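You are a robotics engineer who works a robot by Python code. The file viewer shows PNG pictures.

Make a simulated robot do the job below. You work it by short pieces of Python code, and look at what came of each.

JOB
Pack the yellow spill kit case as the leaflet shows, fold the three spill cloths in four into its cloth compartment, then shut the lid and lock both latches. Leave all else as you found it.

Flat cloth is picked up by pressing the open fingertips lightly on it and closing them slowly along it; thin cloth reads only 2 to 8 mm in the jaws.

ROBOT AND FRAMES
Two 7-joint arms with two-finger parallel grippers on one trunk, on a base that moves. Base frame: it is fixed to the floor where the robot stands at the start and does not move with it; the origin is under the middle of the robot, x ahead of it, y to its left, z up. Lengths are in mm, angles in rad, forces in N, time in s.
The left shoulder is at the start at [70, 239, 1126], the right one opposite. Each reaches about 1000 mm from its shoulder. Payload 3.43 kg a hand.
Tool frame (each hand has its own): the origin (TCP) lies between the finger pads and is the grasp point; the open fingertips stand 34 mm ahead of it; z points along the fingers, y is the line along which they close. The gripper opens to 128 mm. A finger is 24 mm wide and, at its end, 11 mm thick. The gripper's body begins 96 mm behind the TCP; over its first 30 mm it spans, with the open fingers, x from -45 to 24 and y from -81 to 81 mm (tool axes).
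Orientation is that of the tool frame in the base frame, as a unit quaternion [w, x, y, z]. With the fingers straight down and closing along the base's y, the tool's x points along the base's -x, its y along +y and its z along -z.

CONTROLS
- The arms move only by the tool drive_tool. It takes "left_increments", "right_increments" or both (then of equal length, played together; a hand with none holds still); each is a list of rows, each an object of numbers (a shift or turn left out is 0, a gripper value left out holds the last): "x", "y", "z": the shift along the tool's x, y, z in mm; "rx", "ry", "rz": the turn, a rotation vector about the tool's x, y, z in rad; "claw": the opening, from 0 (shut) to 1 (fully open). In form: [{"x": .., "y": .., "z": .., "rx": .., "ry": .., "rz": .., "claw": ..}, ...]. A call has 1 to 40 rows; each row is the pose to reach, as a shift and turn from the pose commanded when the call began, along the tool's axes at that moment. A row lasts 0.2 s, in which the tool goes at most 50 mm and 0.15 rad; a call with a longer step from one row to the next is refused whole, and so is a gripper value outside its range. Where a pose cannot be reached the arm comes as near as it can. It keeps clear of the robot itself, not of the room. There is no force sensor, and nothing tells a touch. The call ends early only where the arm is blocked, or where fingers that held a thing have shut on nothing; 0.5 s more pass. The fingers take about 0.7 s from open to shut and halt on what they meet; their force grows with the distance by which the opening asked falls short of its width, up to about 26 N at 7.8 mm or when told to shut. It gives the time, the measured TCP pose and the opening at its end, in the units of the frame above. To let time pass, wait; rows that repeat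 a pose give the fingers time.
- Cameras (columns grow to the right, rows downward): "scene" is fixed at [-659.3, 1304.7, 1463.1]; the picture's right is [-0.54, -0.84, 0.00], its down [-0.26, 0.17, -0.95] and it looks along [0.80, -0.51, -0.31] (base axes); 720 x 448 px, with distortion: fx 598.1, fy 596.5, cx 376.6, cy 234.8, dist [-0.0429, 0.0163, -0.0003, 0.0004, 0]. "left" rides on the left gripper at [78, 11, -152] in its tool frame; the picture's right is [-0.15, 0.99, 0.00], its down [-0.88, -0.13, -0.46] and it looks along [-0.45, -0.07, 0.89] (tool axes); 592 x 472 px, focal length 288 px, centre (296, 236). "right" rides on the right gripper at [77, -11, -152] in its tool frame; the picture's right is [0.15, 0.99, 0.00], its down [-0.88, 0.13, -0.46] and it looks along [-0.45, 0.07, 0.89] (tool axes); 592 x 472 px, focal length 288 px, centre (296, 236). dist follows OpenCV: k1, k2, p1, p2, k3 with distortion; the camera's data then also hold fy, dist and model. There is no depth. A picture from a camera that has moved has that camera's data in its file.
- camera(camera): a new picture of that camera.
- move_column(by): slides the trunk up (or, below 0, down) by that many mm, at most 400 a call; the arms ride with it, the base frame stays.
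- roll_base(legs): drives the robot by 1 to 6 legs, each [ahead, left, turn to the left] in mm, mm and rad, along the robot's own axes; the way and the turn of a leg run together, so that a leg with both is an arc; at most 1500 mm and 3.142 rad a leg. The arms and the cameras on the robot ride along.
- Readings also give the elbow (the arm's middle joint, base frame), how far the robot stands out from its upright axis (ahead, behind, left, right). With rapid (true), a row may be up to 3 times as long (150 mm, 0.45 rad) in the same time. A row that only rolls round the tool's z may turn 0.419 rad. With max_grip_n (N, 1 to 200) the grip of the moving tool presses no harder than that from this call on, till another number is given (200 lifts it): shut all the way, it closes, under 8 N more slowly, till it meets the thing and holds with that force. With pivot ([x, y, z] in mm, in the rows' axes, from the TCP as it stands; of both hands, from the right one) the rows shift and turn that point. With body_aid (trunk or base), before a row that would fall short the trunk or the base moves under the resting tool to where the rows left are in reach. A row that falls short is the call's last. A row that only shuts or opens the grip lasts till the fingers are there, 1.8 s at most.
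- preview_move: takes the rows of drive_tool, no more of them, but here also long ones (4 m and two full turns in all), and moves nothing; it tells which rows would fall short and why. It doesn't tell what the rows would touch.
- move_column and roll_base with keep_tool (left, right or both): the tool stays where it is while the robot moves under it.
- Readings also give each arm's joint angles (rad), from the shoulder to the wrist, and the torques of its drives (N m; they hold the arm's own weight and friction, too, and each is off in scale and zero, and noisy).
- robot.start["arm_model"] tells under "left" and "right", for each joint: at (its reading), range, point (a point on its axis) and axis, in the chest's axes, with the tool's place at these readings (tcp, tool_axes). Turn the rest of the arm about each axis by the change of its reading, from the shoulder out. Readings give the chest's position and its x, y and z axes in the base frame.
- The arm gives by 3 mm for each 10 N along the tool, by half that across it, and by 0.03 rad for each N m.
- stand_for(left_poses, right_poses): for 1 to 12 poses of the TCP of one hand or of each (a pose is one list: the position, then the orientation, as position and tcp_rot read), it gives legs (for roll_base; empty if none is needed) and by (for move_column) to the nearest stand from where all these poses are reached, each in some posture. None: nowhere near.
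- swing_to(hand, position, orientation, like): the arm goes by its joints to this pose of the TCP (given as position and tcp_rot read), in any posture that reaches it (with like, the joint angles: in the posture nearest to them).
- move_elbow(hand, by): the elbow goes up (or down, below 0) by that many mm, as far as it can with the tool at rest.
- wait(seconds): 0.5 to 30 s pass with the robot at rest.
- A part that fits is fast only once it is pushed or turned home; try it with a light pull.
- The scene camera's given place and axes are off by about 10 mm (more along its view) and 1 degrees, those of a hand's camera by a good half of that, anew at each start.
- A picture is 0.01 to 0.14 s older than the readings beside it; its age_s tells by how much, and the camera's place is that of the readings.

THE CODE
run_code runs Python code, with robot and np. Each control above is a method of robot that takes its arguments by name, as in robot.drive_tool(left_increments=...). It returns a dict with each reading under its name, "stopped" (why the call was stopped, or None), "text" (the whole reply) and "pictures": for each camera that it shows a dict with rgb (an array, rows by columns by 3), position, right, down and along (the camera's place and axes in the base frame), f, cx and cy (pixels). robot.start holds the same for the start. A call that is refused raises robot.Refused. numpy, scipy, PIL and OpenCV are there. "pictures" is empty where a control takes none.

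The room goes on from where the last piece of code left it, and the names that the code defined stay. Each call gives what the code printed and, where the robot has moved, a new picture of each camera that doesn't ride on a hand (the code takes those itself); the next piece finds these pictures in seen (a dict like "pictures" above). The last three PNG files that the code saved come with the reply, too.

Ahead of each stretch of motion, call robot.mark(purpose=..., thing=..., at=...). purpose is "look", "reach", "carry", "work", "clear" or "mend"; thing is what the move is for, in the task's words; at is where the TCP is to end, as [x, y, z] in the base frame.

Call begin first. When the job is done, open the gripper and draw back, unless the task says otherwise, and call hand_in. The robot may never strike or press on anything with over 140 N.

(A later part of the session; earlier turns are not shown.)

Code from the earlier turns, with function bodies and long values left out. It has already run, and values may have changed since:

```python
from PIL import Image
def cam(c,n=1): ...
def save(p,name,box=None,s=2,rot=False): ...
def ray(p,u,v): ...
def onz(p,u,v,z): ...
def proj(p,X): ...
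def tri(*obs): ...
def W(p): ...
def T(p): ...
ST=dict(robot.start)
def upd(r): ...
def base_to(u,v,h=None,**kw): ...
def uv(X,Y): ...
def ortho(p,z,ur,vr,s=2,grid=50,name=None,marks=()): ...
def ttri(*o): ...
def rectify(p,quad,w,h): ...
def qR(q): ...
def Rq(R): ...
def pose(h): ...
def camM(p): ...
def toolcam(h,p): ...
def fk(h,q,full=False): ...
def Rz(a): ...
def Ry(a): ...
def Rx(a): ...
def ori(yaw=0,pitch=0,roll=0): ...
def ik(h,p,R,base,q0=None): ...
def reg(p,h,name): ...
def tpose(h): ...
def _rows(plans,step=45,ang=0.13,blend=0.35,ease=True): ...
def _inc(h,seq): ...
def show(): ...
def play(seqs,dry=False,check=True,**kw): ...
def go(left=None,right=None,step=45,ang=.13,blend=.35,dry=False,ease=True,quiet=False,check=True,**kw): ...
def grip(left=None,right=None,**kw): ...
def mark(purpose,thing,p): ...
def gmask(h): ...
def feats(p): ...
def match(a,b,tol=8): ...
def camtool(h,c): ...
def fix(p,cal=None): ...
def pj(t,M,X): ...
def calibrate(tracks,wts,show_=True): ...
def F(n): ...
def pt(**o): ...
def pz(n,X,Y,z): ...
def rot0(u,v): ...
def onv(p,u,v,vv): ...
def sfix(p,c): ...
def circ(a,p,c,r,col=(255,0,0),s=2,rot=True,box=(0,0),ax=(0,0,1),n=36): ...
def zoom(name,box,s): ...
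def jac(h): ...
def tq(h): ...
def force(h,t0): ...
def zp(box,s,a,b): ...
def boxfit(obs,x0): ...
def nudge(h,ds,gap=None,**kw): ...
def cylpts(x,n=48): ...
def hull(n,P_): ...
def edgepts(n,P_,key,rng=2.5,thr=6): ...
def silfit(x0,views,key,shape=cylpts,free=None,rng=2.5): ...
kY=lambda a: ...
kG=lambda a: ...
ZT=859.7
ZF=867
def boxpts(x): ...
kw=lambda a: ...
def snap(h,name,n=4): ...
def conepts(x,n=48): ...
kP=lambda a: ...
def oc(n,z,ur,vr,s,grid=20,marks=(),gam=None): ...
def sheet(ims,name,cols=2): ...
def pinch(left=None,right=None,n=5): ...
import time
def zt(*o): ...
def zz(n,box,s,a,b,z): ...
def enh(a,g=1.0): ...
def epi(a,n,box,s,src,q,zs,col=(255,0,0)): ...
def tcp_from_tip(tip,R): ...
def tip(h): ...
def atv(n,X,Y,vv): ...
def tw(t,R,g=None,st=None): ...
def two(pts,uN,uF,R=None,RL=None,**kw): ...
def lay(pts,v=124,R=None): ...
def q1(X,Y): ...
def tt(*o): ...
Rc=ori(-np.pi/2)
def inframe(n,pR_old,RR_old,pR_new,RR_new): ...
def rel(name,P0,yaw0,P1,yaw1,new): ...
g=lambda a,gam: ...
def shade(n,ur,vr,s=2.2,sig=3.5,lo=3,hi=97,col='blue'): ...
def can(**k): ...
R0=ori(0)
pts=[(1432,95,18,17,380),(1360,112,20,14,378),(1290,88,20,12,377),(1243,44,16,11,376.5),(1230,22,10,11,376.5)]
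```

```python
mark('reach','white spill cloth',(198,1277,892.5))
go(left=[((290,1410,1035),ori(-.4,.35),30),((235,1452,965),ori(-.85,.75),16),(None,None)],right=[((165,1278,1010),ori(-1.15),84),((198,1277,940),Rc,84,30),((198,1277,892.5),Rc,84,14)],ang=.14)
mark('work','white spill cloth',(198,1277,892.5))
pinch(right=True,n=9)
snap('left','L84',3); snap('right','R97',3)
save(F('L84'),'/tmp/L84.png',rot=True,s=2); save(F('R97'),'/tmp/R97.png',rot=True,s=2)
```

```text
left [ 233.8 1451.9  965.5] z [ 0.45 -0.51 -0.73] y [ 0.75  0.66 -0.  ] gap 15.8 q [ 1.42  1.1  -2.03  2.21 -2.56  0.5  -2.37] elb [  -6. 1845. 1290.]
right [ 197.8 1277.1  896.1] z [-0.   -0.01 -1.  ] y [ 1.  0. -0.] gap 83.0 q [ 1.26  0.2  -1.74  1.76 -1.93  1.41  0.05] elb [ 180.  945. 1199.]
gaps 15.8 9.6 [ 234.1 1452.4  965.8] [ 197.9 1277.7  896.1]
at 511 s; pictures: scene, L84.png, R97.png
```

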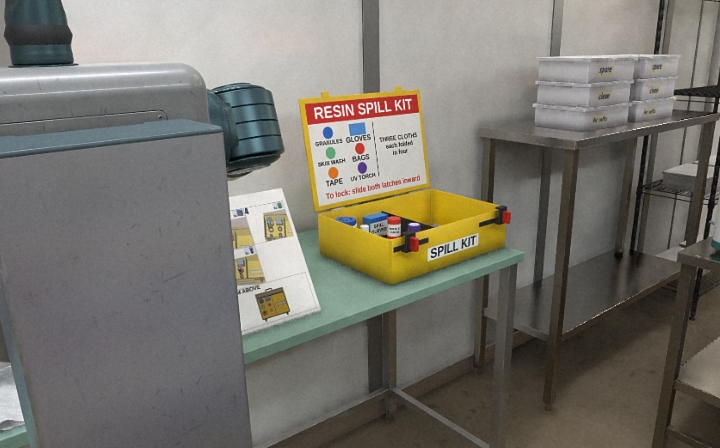

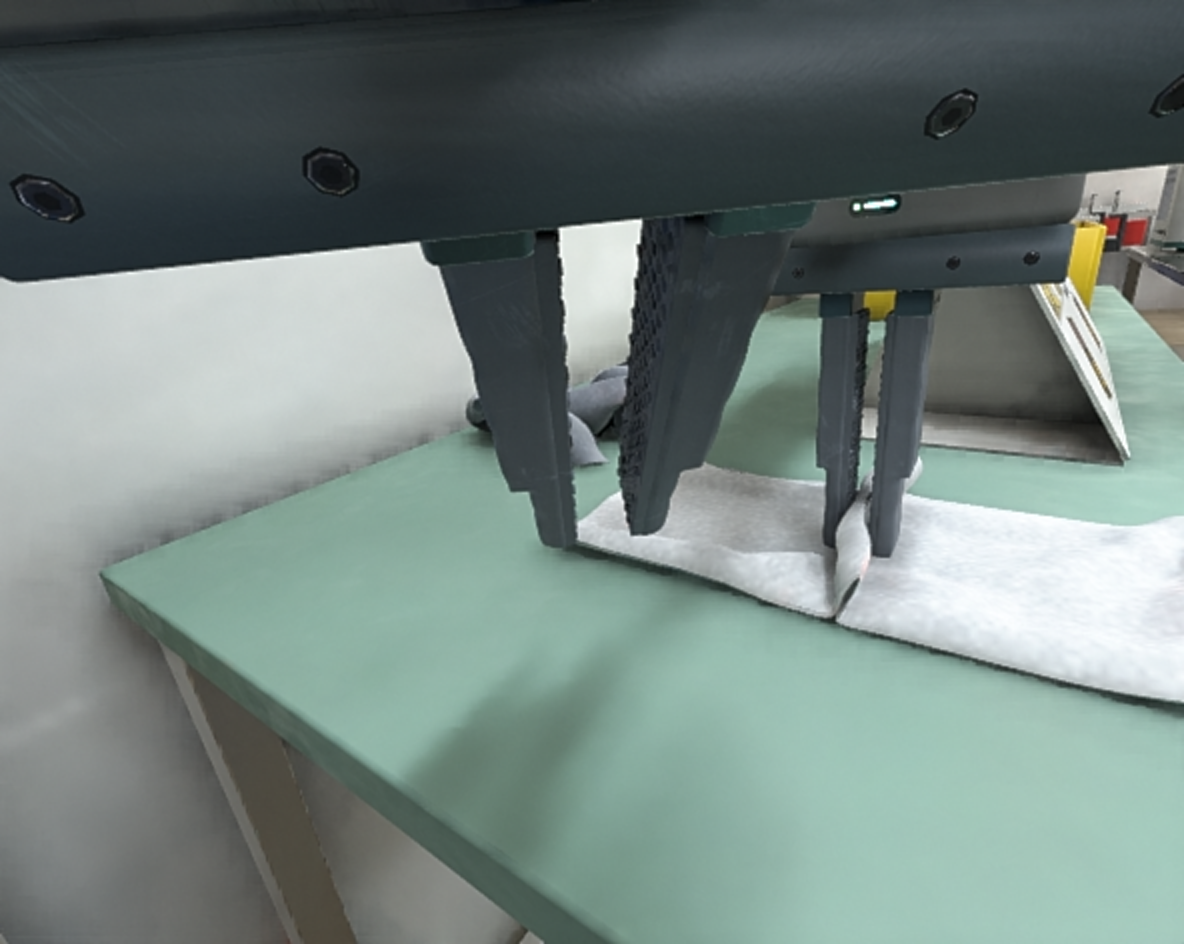

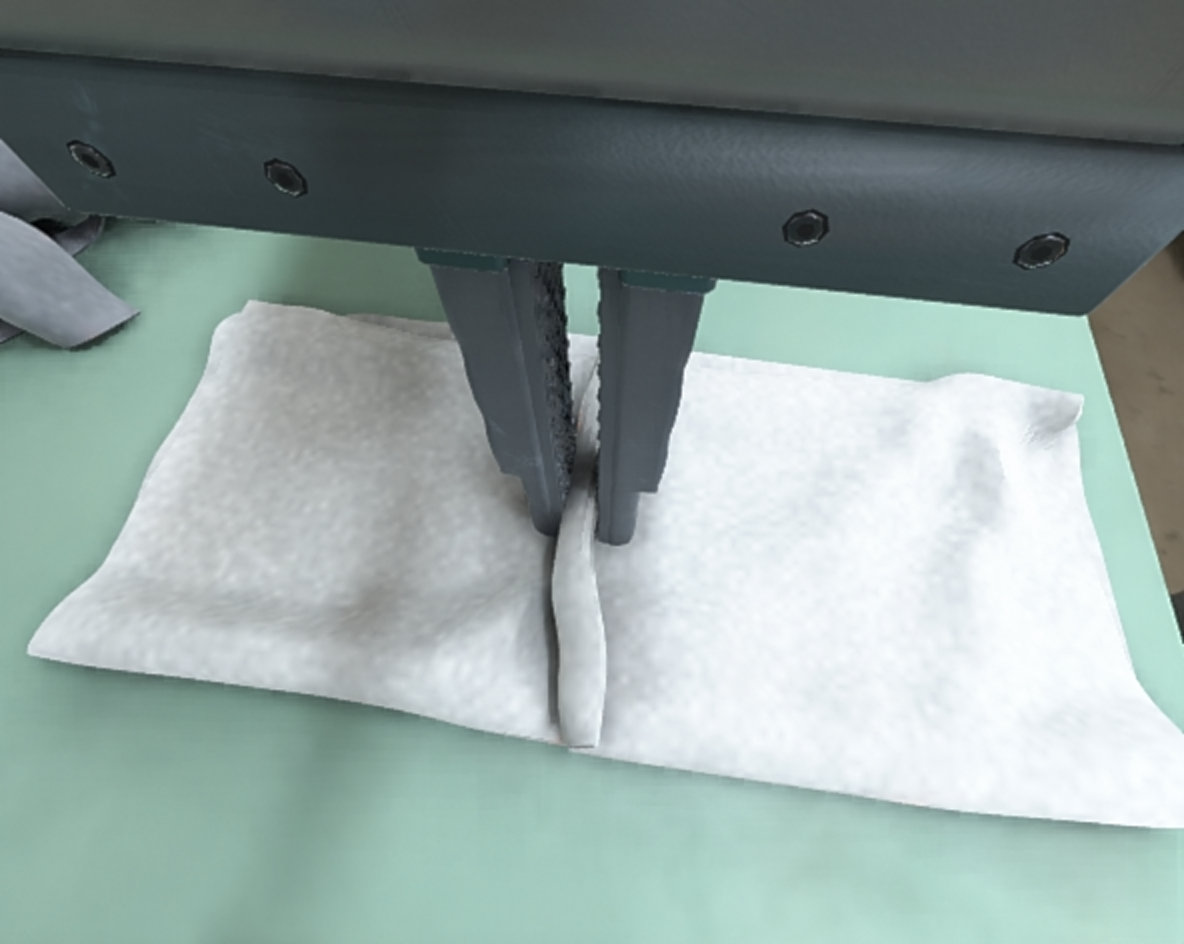

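```python
snap('left','L84',6); snap('right','R97',6)
a=enh(zoom('L84',(385,210,485,325),8)); b=enh(zoom('R97',(240,165,340,385),4.18))
h=min(a.shape[0],b.shape[0]); Image.fromarray(np.hstack([a[:h],b[:h]])).save('/tmp/a1.png')
Image.fromarray(oc('R97',ZT+4,(-10,400),(1180,1380),2.4)).save('/tmp/a2.png')
```

```text
at 511 s; pictures: a1.png, a2.png
```

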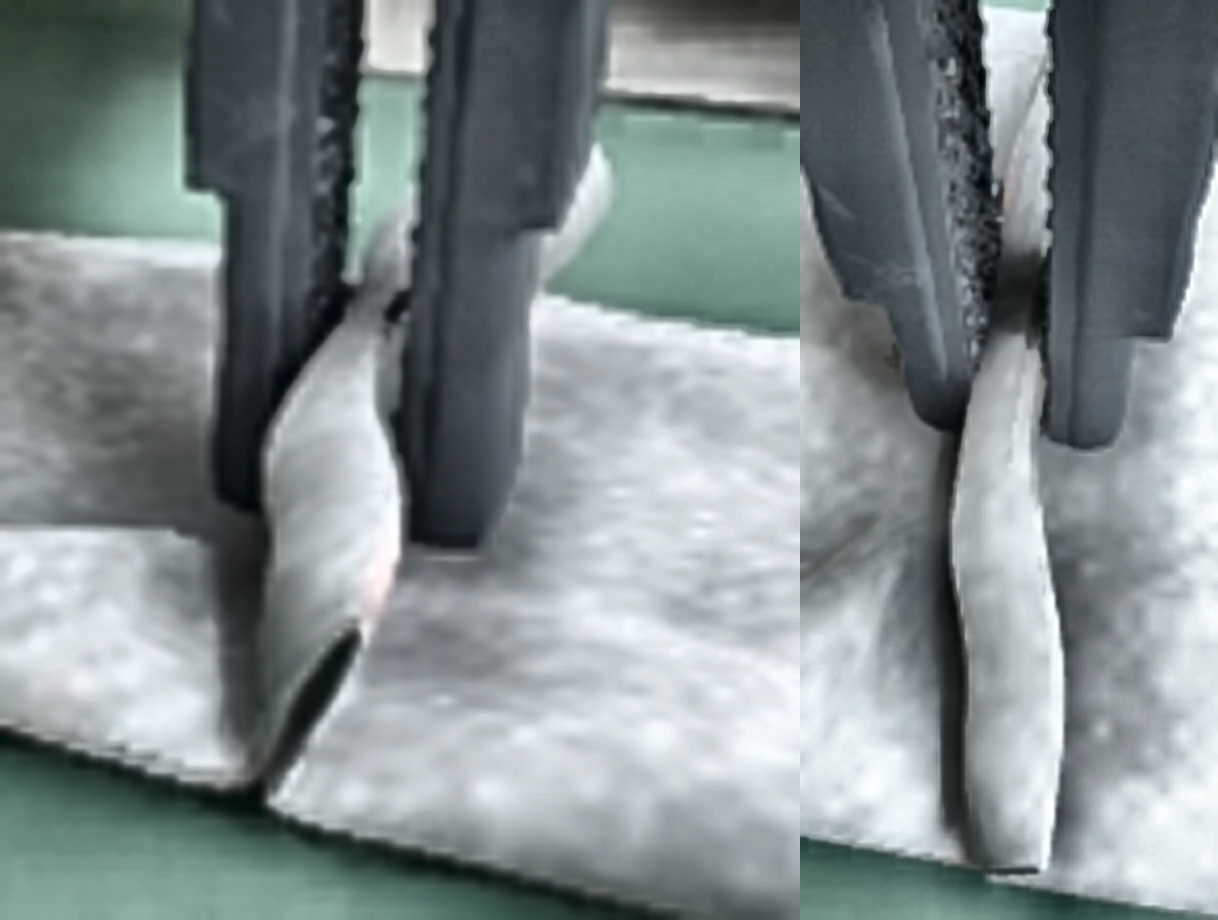

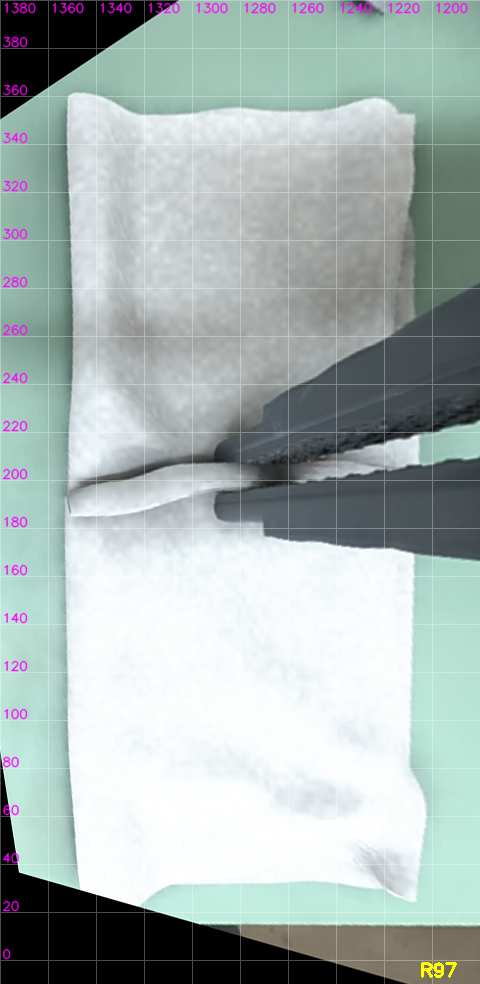

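```python
mark('mend','white spill cloth',(198,1277,899))
go(right=[((198,1277,899.5),Rc,None,8)],quiet=True)
grip(right=26)
time.sleep(1)
snap('left','L85',4); snap('right','R98',4)
a=enh(zoom('L85',(385,210,485,325),8)); b=enh(zoom('R98',(240,165,340,385),4.18))
h=min(a.shape[0],b.shape[0]); Image.fromarray(np.hstack([a[:h],b[:h]])).save('/tmp/a1.png')
```

```text
gaps 15.8 26.0
at 512 s; pictures: scene, a1.png
```

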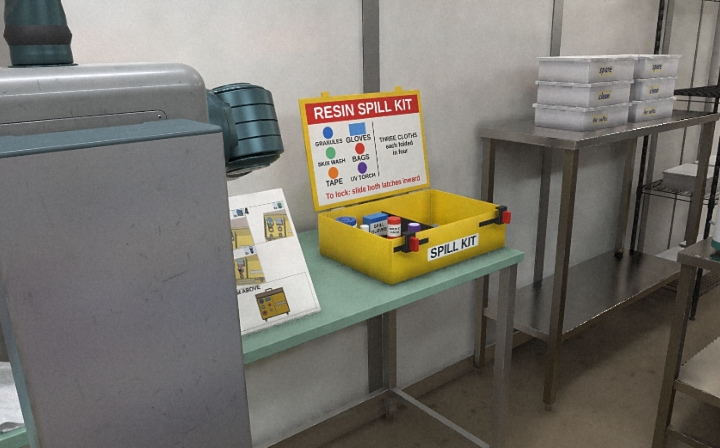

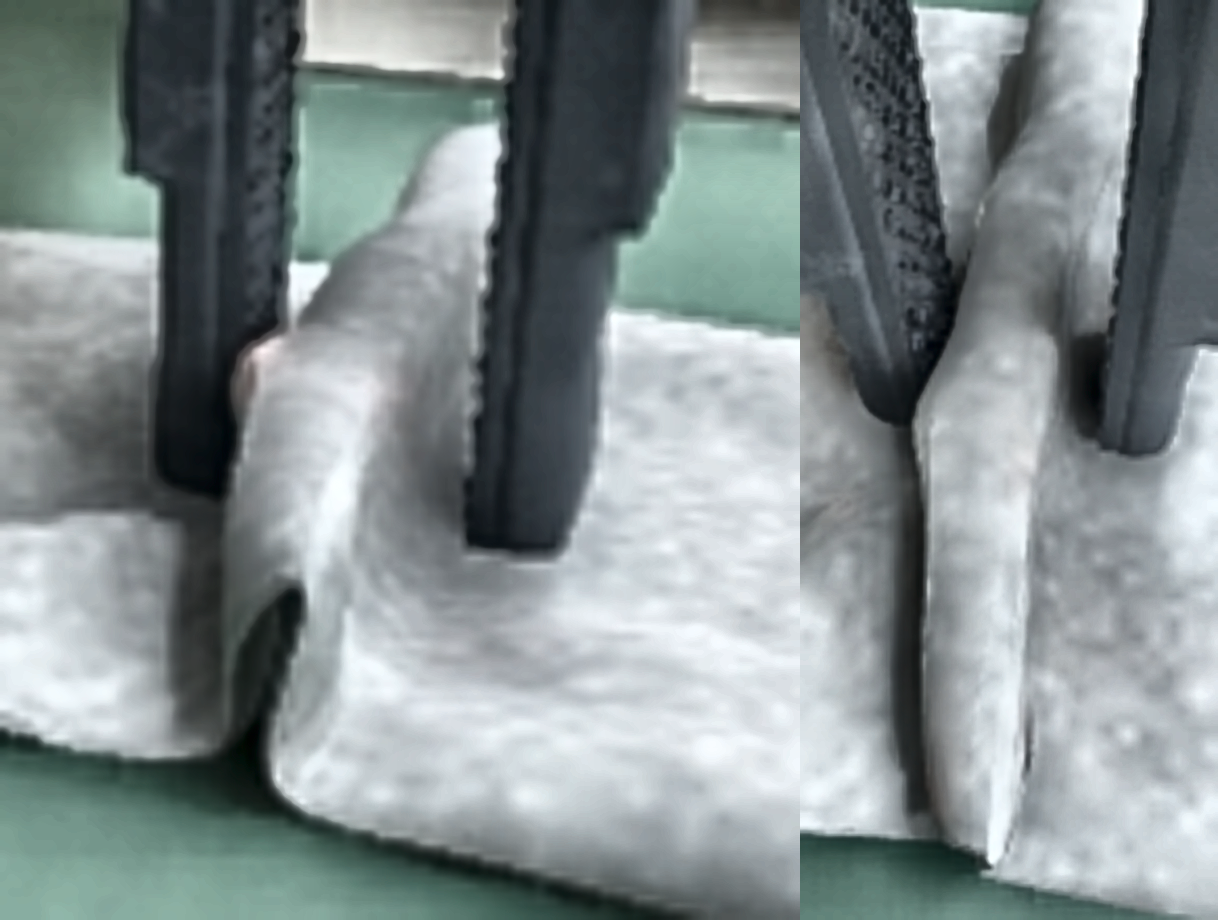

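```python
p0=tpose('right')[0]
rows=[]
for dz,du,g_ in ((3,-1,22),(6,-2,17),(8,-2.5,12),(9,-2.5,7),(9,-2.5,2),(9,-2.5,0),(9,-2.5,0)):
    e=Rc.T@np.array([du,0,dz]); rows.append(dict(x=float(e[0]),y=float(e[1]),z=float(e[2]),claw=g_/128))
upd(robot.drive_tool(right_increments=rows,max_grip_n=200)); show()
snap('left','L86',4); snap('right','R99',4)
a=enh(zoom('L86',(385,210,485,325),8)); b=enh(zoom('R99',(240,165,340,385),4.18))
h=min(a.shape[0],b.shape[0]); Image.fromarray(np.hstack([a[:h],b[:h]])).save('/tmp/a1.png')
```

```text
left [ 234.4 1452.5  965.6] z [ 0.45 -0.51 -0.73] y [ 0.75  0.66 -0.  ] gap 15.8 q [ 1.43  1.1  -2.03  2.21 -2.55  0.5  -2.37] elb [  -6. 1845. 1290.]
right [ 195.3 1276.2  905.3] z [-0.01 -0.01 -1.  ] y [ 1.    0.   -0.01] gap 9.0 q [ 1.27  0.2  -1.74  1.78 -1.91  1.43  0.06] elb [ 181.  943. 1204.]
at 514 s; pictures: scene, a1.png
```

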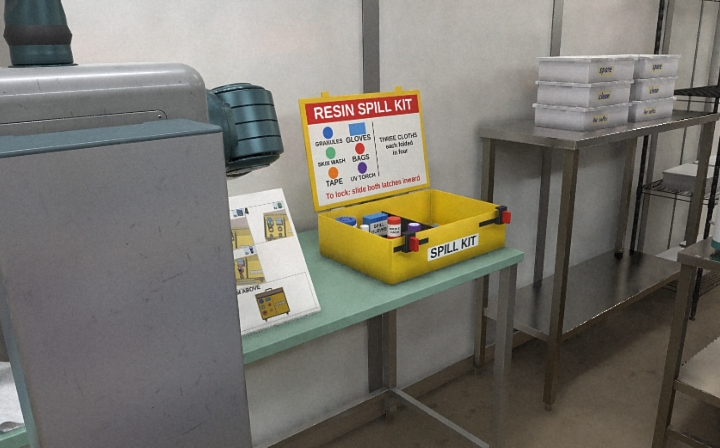

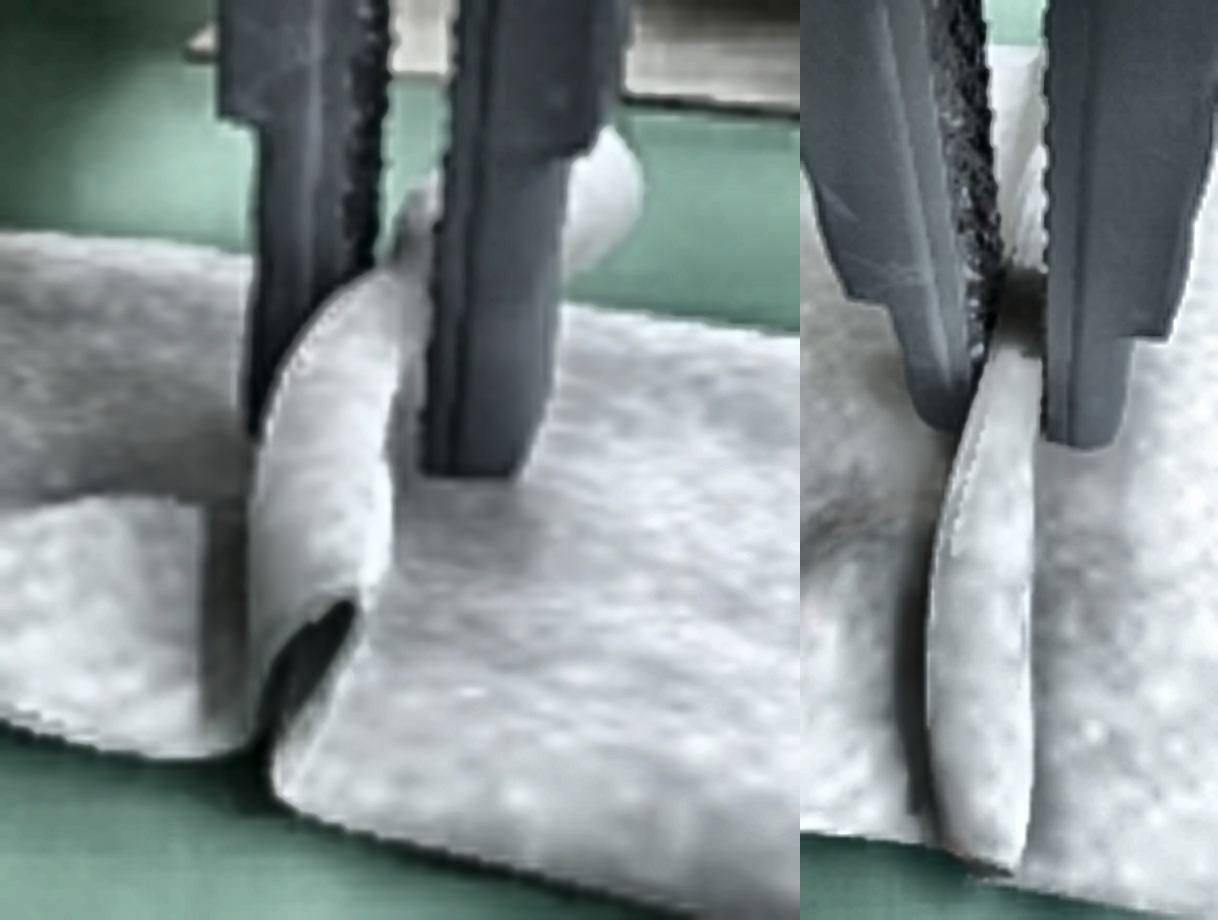

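```python
print([k for k in ST])
def chest(): return T(np.array(ST['chest position']))
def armpts(h,q):
    c_=chest(); P,RR,pts=fk(h,q,True); return [c_+np.array(x) for x in pts],c_+P
def qof(h):
    for k in ST:
        if h in k and 'joint' in k and 'torq' not in k: return np.array(ST[k])
def segd(a,b,c,d_):
    ts=np.linspace(0,1,40); A=np.array(a)+ts[:,None]*(np.array(b)-a); B=np.array(c)+ts[:,None]*(np.array(d_)-c)
    return np.sqrt(((A[:,None]-B[None])**2).sum(2)).min()
LE=((216,682,1122),(216,1103,1122))
q=qof('right'); pts,P=armpts('right',q); print([p.round() for p in pts],P.round())
print('now',segd(pts[3],pts[4],*LE),segd(pts[4],pts[5],*LE))
c_=chest()
for ro in (.35,-.3,-.55,-.7):
    R=ori(-np.pi/2,0,ro); p=tcp_from_tip((197,1277,870),R)
    q2,err,mg,el=ik('right',p,R,(c_[0]-6,c_[1],c_[2]),q); pts,P=armpts('right',q2)
    print(ro,err,mg,[p.round() for p in pts[3:6]],segd(pts[3],pts[4],*LE).round(),segd(pts[4],pts[5],*LE).round())
```

```text
['stopped', 'text', 'clock', 'left_position', 'left_tcp_rot', 'left_finger_gap', 'left_joint angles', 'left_joint torques', 'left_elbow', 'right_position', 'right_tcp_rot', 'right_finger_gap', 'right_joint angles', 'right_joint torques', 'right_elbow', 'trunk travel left (down, up)', 'robot x, y, heading', 'stands out', 'chest position', 'chest axes', 'pictures', 'arm_model', "left joints allow a turn about the tool's z of", "right joints allow a turn about the tool's z of"]
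[array([-223., 1076., 1337.]), array([-223., 1000., 1337.]), array([-102.,  974., 1300.]), array([ 183.,  944., 1206.]), array([ 207., 1051., 1179.]), array([ 194., 1277., 1145.]), array([ 194., 1277., 1090.])] [ 194. 1276.  909.]
now 57.824431155445176 50.311148409761714
0.35 0.0 0.53 [array([ 191.,  966., 1225.]), array([ 183., 1071., 1184.]), array([ 105., 1277., 1124.])] 71.0 69.0
-0.3 0.0 0.56 [array([ 187.,  962., 1214.]), array([ 237., 1058., 1181.]), array([ 277., 1277., 1128.])] 62.0 56.0
-0.55 0.0 0.49 [array([ 187.,  994., 1208.]), array([ 255., 1075., 1169.]), array([ 338., 1277., 1100.])] 61.0 62.0
-0.7 0.0 0.41 [array([ 185., 1024., 1202.]), array([ 263., 1093., 1159.]), array([ 371., 1277., 1076.])] 55.0 60.0
at 514 s; pictures: none, as the robot has not moved
```

```python
upd(robot.move_elbow(hand='right',by=45)); show()
Rq1=ori(-np.pi/2,0,.3); Rq2=ori(-np.pi/2,0,-.58)
go(right=[tw((193,1277,872),Rq1,None,10)],ang=.12,quiet=True)
grip(right=21)
go(right=[tw((196,1277,872),Rc,22,10),tw((195,1277,873),Rq2,22,10)],ang=.14)
time.sleep(.5)
snap('left','L87',3); snap('right','R100',3)
a=enh(zoom('L87',(355,200,485,325),7)); b=enh(zoom('R100',(220,165,360,385),3.98))
h=min(a.shape[0],b.shape[0]); Image.fromarray(np.hstack([a[:h],b[:h]])).save('/tmp/a1.png')
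pts,P=armpts('right',qof('right')); print(segd(pts[3],pts[4],*LE),segd(pts[4],pts[5],*LE))
```

```text
left [ 234.4 1452.7  965.4] z [ 0.45 -0.51 -0.73] y [ 0.75  0.66 -0.  ] gap 15.8 q [ 1.43  1.1  -2.03  2.21 -2.55  0.51 -2.37] elb [  -6. 1845. 1290.]
right [ 195.5 1276.6  905.4] z [-0. -0. -1.] y [ 1.  0. -0.] gap 9.0 q [ 1.39  0.18 -1.89  1.78 -1.83  1.28  0.11] elb [ 196.  954. 1250.]
gaps 15.8 21.1
left [ 234.2 1452.4  965.7] z [ 0.45 -0.51 -0.73] y [ 0.75  0.66 -0.  ] gap 15.8 q [ 1.43  1.1  -2.03  2.21 -2.55  0.51 -2.37] elb [  -6. 1845. 1290.]
right [ 213.3 1277.2  902.6] z [-0.54  0.01 -0.84] y [ 0.84  0.   -0.54] gap 21.0 q [ 1.28  0.09 -1.77  1.22 -1.24  1.51 -0.48] elb [ 187.  990. 1209.]
64.6738762759174 65.49641377295121
at 520 s; pictures: scene, a1.png
```

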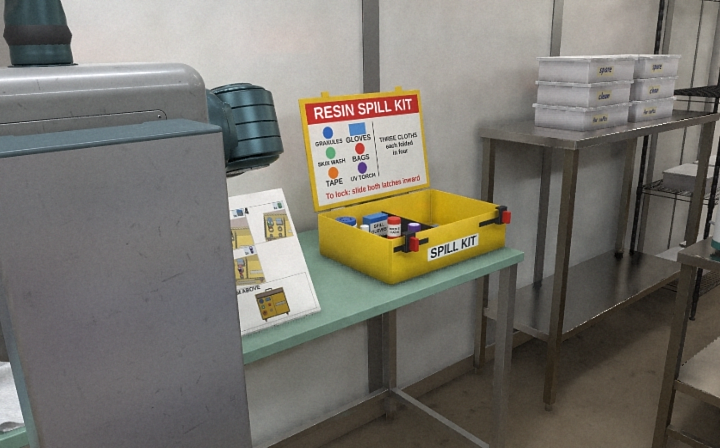

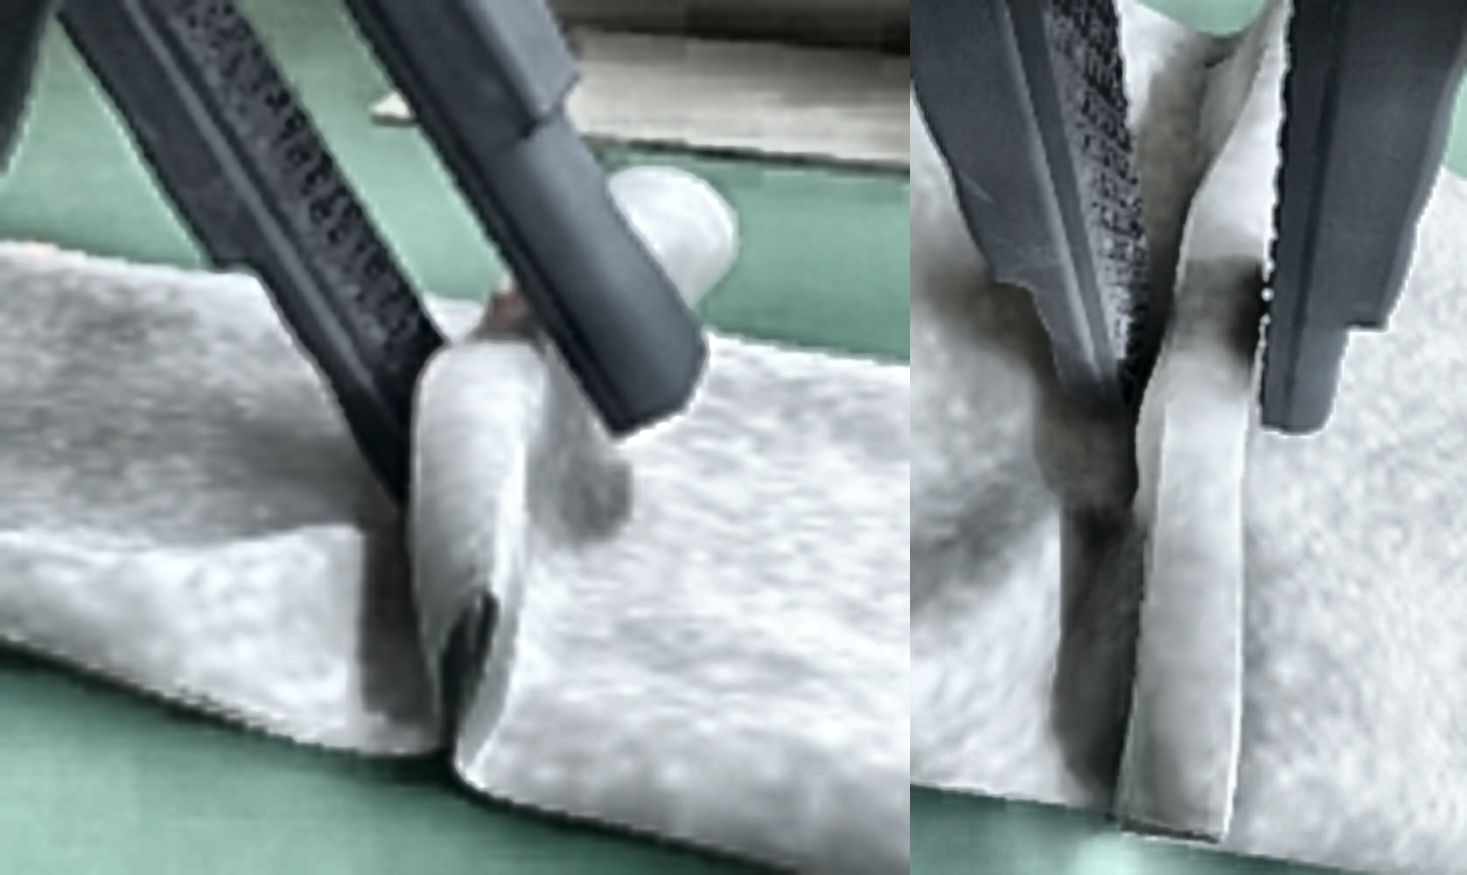

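```python
pinch(right=True,n=3)
snap('left','L88',3); snap('right','R101',3)
a=enh(zoom('L88',(355,200,485,325),7)); b=enh(zoom('R101',(220,165,360,385),3.98))
h=min(a.shape[0],b.shape[0]); Image.fromarray(np.hstack([a[:h],b[:h]])).save('/tmp/a1.png')
```

```text
gaps 15.8 3.3 [ 234.4 1452.4  965.6] [ 212.9 1276.6  901.5]
at 522 s; pictures: scene, a1.png
```

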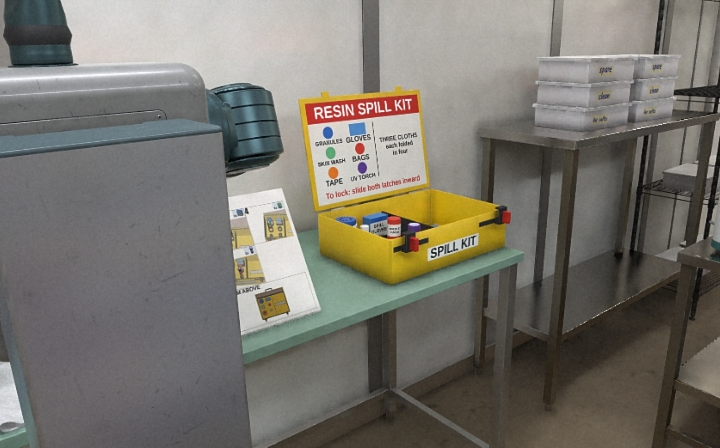

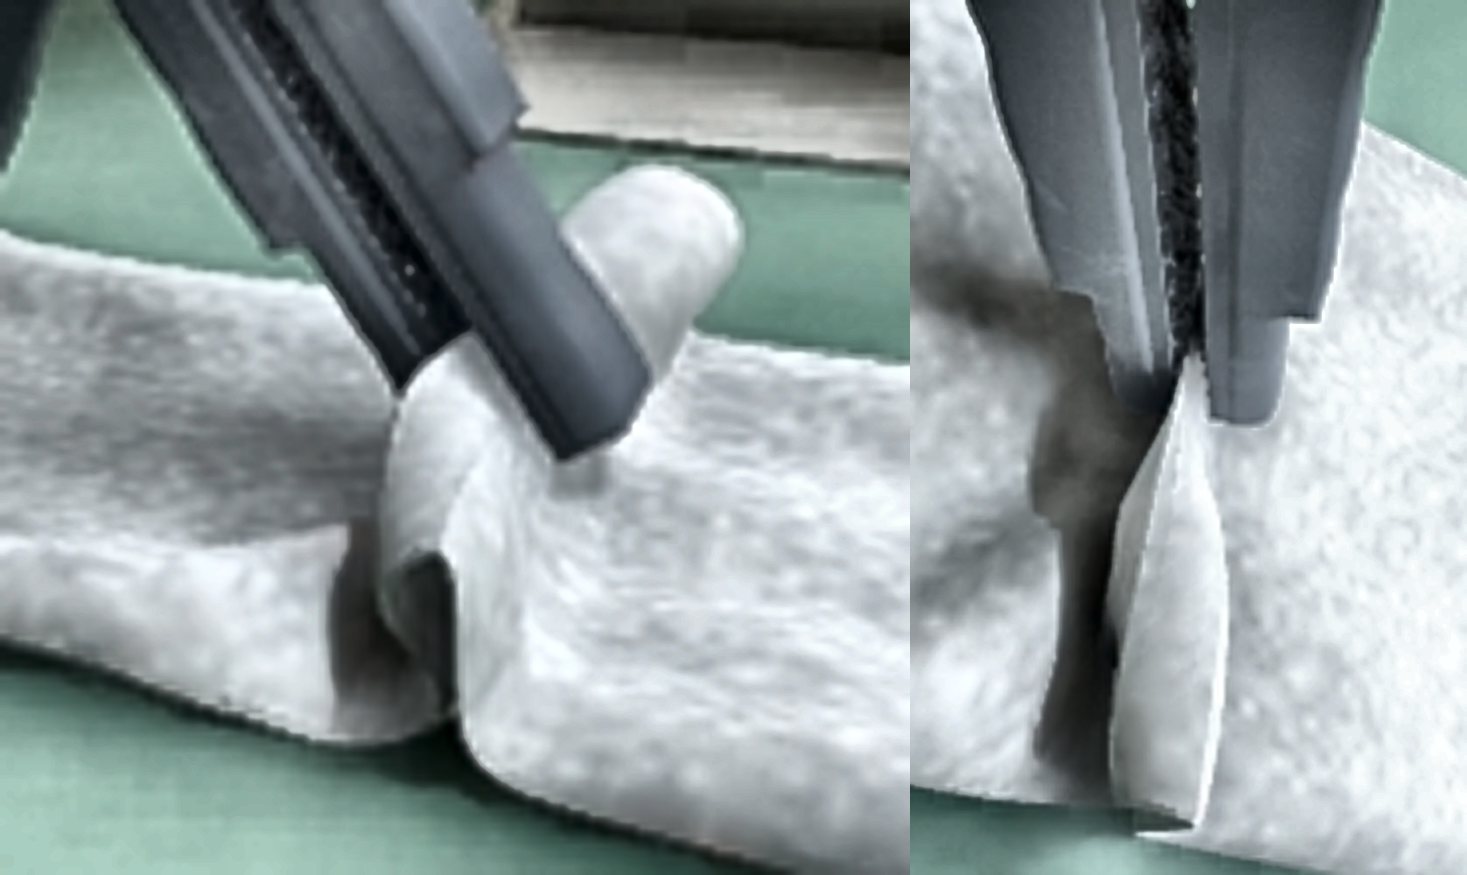

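```python
mark('work','white spill cloth',(200,1277,1010))
go(right=[tw((199,1277,900),ori(-np.pi/2,0,-.3),None,14),tw((200,1277,965),Rc,None,16)],ang=.1)
time.sleep(1)
snap('left','L89',3); snap('right','R102',3)
save(F('L89'),'/tmp/L89.png',rot=True,s=2); save(F('R102'),'/tmp/R102.png',rot=True,s=2)
```

```text
left [ 234.6 1452.3  965.5] z [ 0.45 -0.51 -0.73] y [ 0.75  0.66 -0.  ] gap 15.8 q [ 1.43  1.1  -2.03  2.21 -2.55  0.5  -2.37] elb [  -6. 1845. 1290.]
right [ 200.1 1277.7  999. ] z [-0. -0. -1.] y [ 1.  0. -0.] gap 3.3 q [ 1.56  0.19 -1.83  1.87 -1.66  1.33  0.12] elb [ 203.  950. 1322.]
at 524 s; pictures: scene, L89.png, R102.png
```

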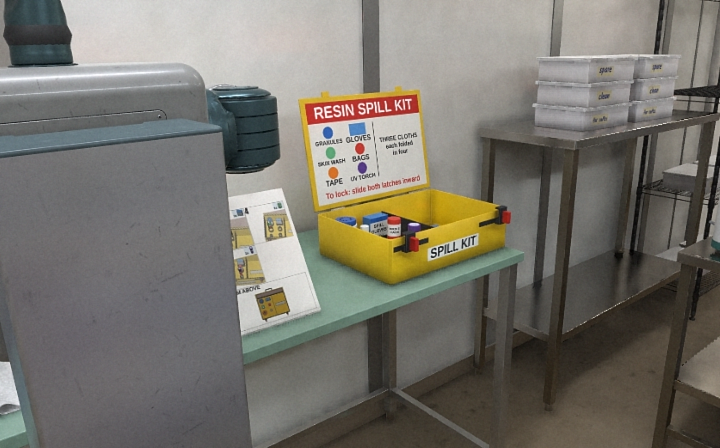

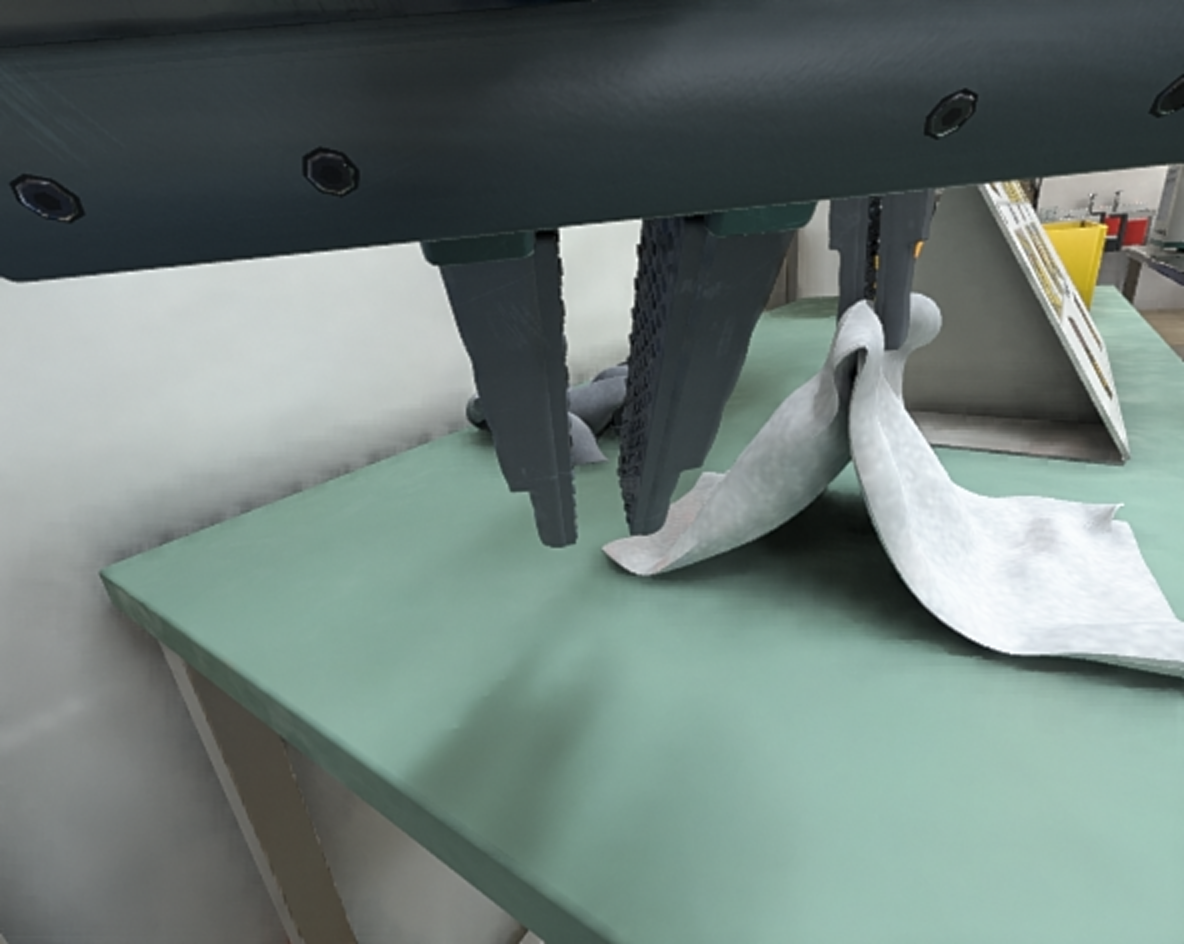

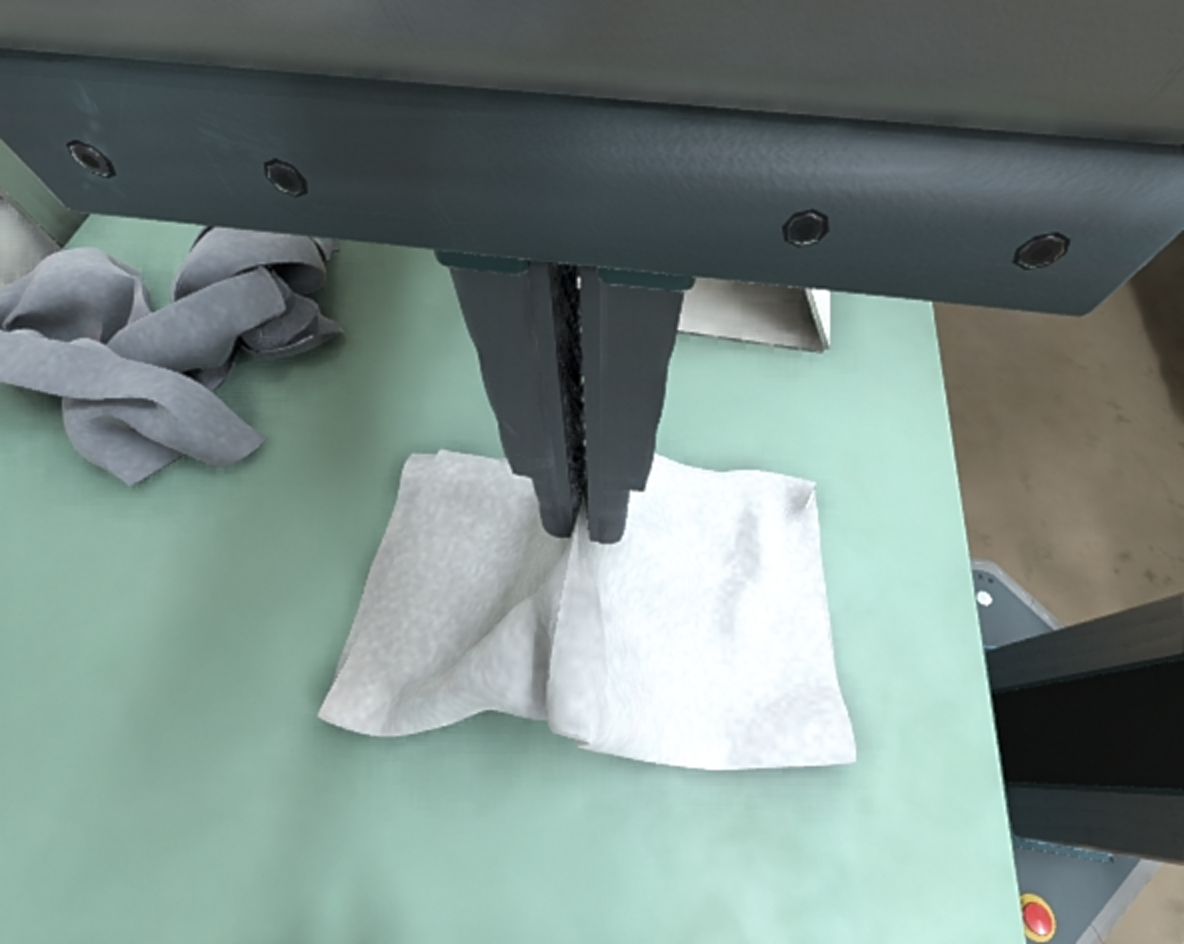

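```python
mark('carry','white spill cloth',(160,1277,1115))
go(right=[tw((160,1277,ZT+135),Rc,None,14),tw((140,1277,ZT+172),Rc,None,14),tw((155,1277,ZT+215),Rc,None,14)])
time.sleep(2)
snap('left','L90',3); snap('right','R103',3)
sheet([zoom('L90',(330,80,592,340),3),zoom('R103',(170,170,430,430),3)],'/tmp/s.png',2)
```

```text
left [ 234.5 1452.4  965.5] z [ 0.45 -0.51 -0.73] y [ 0.75  0.66 -0.  ] gap 15.8 q [ 1.42  1.1  -2.03  2.21 -2.56  0.5  -2.37] elb [  -6. 1845. 1291.]
right [ 155.2 1277.6 1108.6] z [-0.   -0.01 -1.  ] y [ 1.  0. -0.] gap 3.3 q [ 1.72  0.2  -1.7   2.03 -1.48  1.42  0.24] elb [ 199.  946. 1395.]
at 527 s; pictures: scene, s.png
```

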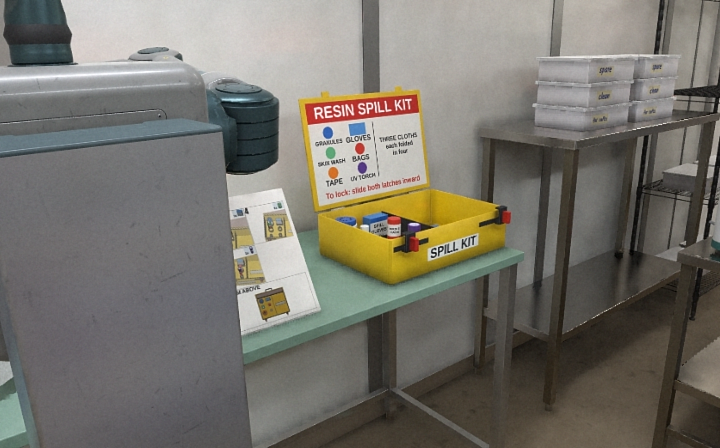

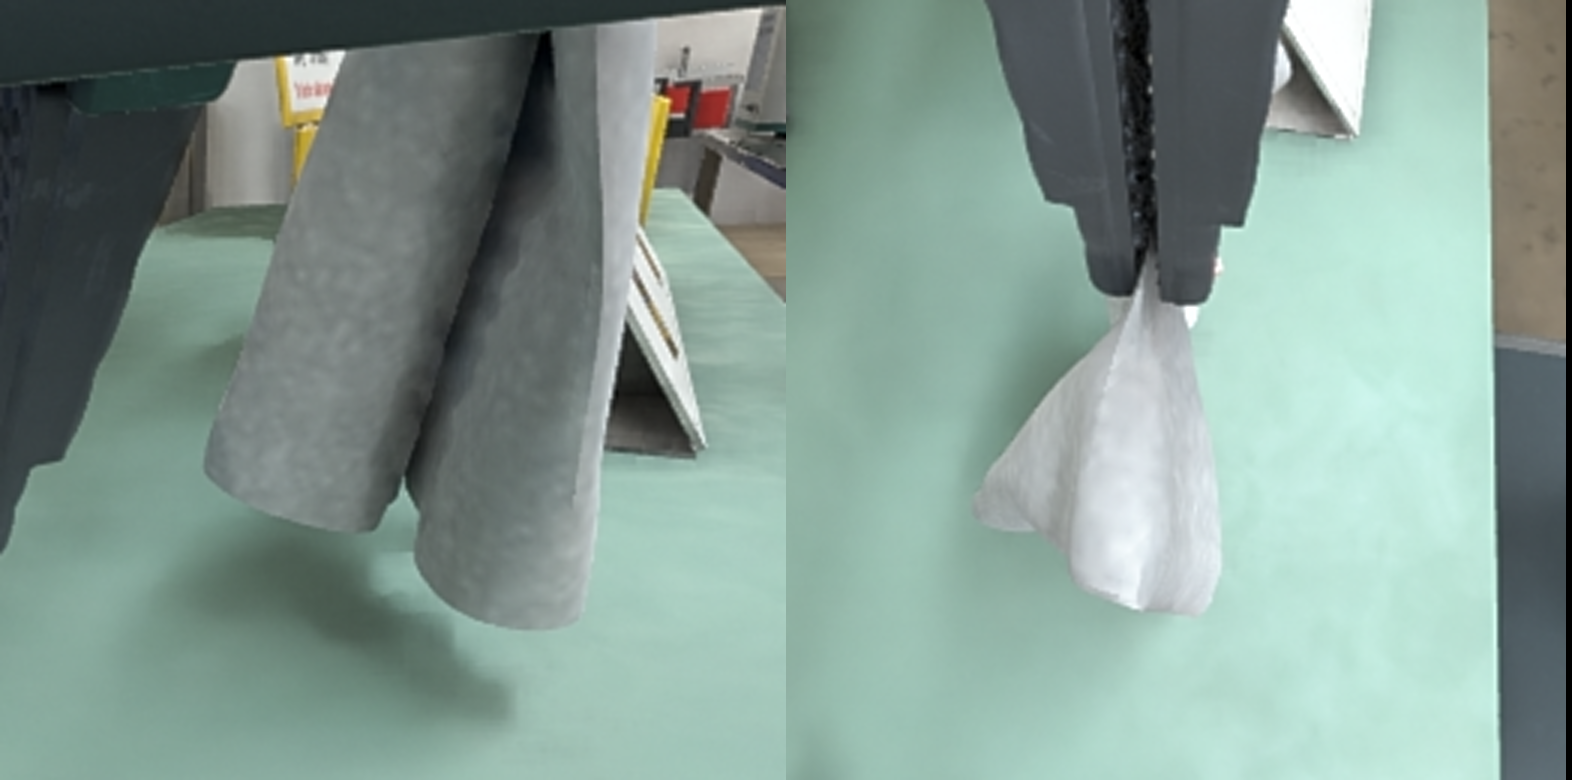

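```python
for X,Y in((540,630),(580,620),(420,565),(350,532),(208,470)):
    q=zp((330,80),3,X,Y); o=T(np.array(F('L90')['position'])); b=T(onz(F('L90'),*q,800)); 
    print((X,Y),[ (o+(b-o)*((v-o[1])/(b[1]-o[1]))).round() for v in (1310,1330,1345)])
for X,Y in((975,510),(1035,532),(1140,610),(1212,608),(1075,580)):
    print((X,Y),[zz('R103',(170,170),3,X-786,Y,z) for z in (890,910,1070)])
```

```text
(540, 630) [array([ 132., 1310.,  877.]), array([ 133., 1330.,  888.]), array([ 134., 1345.,  896.])]
(580, 620) [array([ 124., 1310.,  882.]), array([ 126., 1330.,  892.]), array([ 127., 1345.,  900.])]
(420, 565) [array([ 162., 1310.,  890.]), array([ 161., 1330.,  900.]), array([ 160., 1345.,  907.])]
(350, 532) [array([ 180., 1310.,  897.]), array([ 178., 1330.,  906.]), array([ 176., 1345.,  913.])]
(208, 470) [array([ 222., 1310.,  911.]), array([ 216., 1330.,  919.]), array([ 212., 1345.,  925.])]
(975, 510) [array([ 225.8, 1321.7,  890. ]), array([ 221.2, 1323.5,  910. ]), array([ 184.9, 1338.4, 1070. ])]
(1035, 532) [array([ 200.2, 1326.2,  890. ]), array([ 197. , 1327.8,  910. ]), array([ 171.9, 1340.6, 1070. ])]
(1140, 610) [array([ 154.5, 1347.5,  890. ]), array([ 153.9, 1348. ,  910. ]), array([ 148.8, 1351.5, 1070. ])]
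(1212, 608) [array([ 127.4, 1342.8,  890. ]), array([ 128.3, 1343.4,  910. ]), array([ 135., 1349., 1070.])]
(1075, 580) [array([ 181.1, 1340.9,  890. ]), array([ 179. , 1341.7,  910. ]), array([ 162.3, 1348.1, 1070. ])]
at 527 s; pictures: none, as the robot has not moved
```

```python
mark('carry','white spill cloth',(305,124,1115))
go(left=[((270,1470,1060),ori(-.55,.45),30),((315,1450,1180),ori(-.2,.15),44),((330,1430,1230),ori(),44)],right=[((235,1260,1175),Rc),((318,1150,1240),Rc),((318,1050,1245),Rc)],step=35)
base_to(-290,720,0.121)
print(tpose('right')[0].round())
go(right=[((300,380,1245),Rc),((300,124,1235),Rc),((303,124,1125),Rc,None,22)],step=32)
time.sleep(2.5)
snap('right','R104',3)
save(F('R104'),'/tmp/R104.png',rot=True,s=2)
```

```text
left [ 329.6 1428.6 1230.5] z [ 0. -0. -1.] y [ 0.01  1.   -0.  ] gap 42.8 q [ 2.04  0.6  -1.92  1.68 -1.2   1.46 -2.16] elb [ 112. 1693. 1495.]
right [ 317.2 1048.7 1244.8] z [ 0.01  0.   -1.  ] y [1.   0.   0.01] gap 3.3 q [ 1.87  0.64 -1.61  1.71 -1.33  1.67 -0.49] elb [ 124.  768. 1440.]
base [-292.99  719.26    0.  ] 0.126
[ 319.  533. 1245.]
left [ 331.3  912.4 1230.7] z [ 0. -0. -1.] y [ 0.01  1.   -0.  ] gap 42.8 q [ 2.04  0.6  -1.93  1.68 -1.2   1.45 -2.16] elb [ 115. 1178. 1495.]
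right [ 303.   125.8 1125.8] z [ 0. -0. -1.] y [1. 0. 0.] gap 3.3 q [ 1.7   1.21 -1.68  1.4  -1.53  1.59 -1.38] elb [ -40.   95. 1357.]
at 540 s; pictures: scene, R104.png
```

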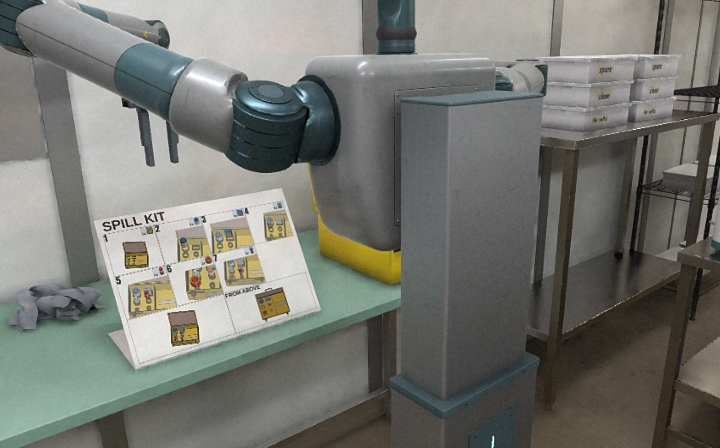

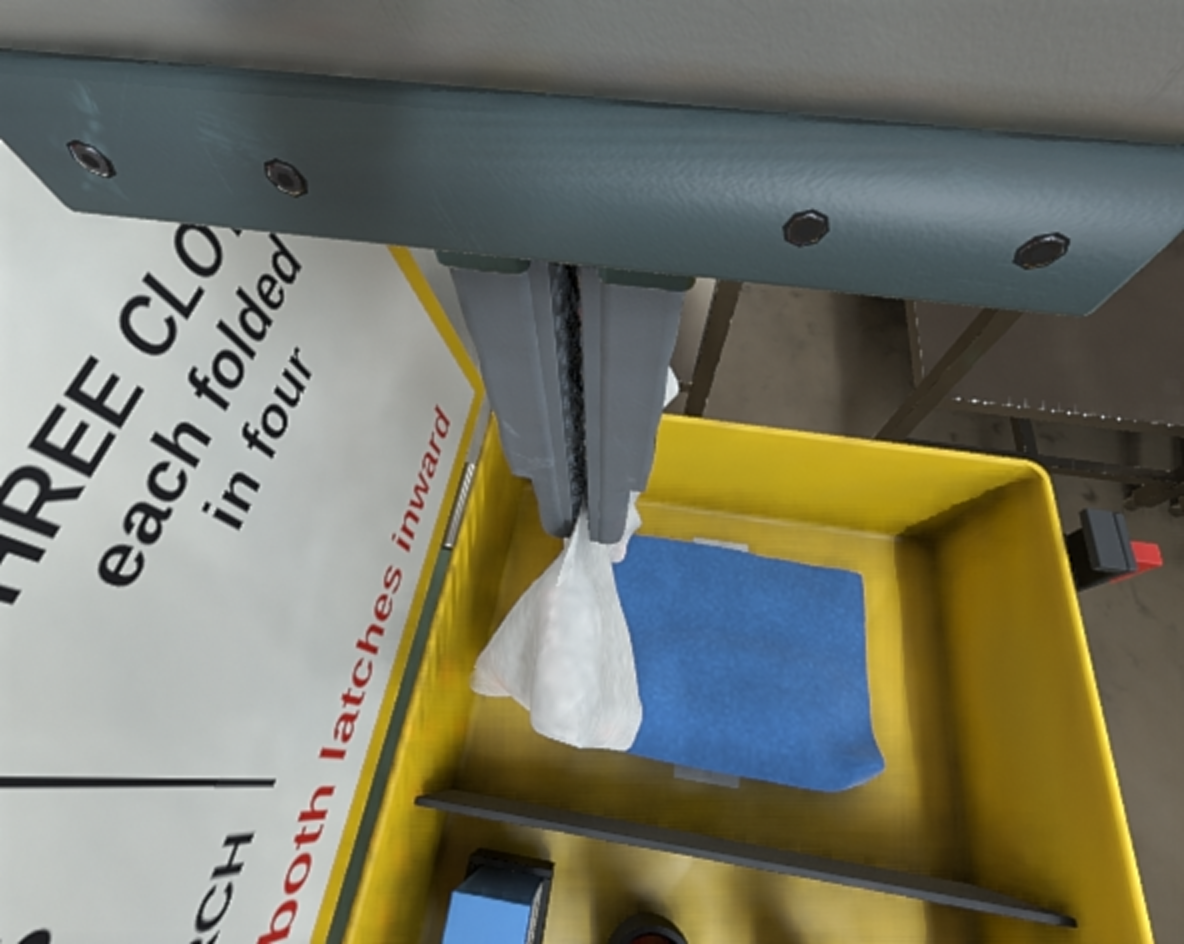

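```python
mark('carry','white spill cloth',(112,124,ZF+56))
lay([(304,197,14),(270,183,14),(230,160,18),(175,108,20),(130,50,18),(112,22,12)])
time.sleep(1)
snap('right','R105',3)
save(F('R105'),'/tmp/R105.png',rot=True,s=2)
```

```text
left [ 330.9  912.6 1230.8] z [ 0. -0. -1.] y [ 0.01  1.   -0.  ] gap 42.8 q [ 2.04  0.6  -1.93  1.67 -1.2   1.45 -2.16] elb [ 115. 1178. 1494.]
right [111.5 124.5 923.9] z [-0.  0. -1.] y [ 1.  0. -0.] gap 3.4 q [ 1.32  1.55 -1.82  1.85 -1.72  1.1  -1.23] elb [-182.   56. 1319.]
at 544 s; pictures: scene, R105.png
```

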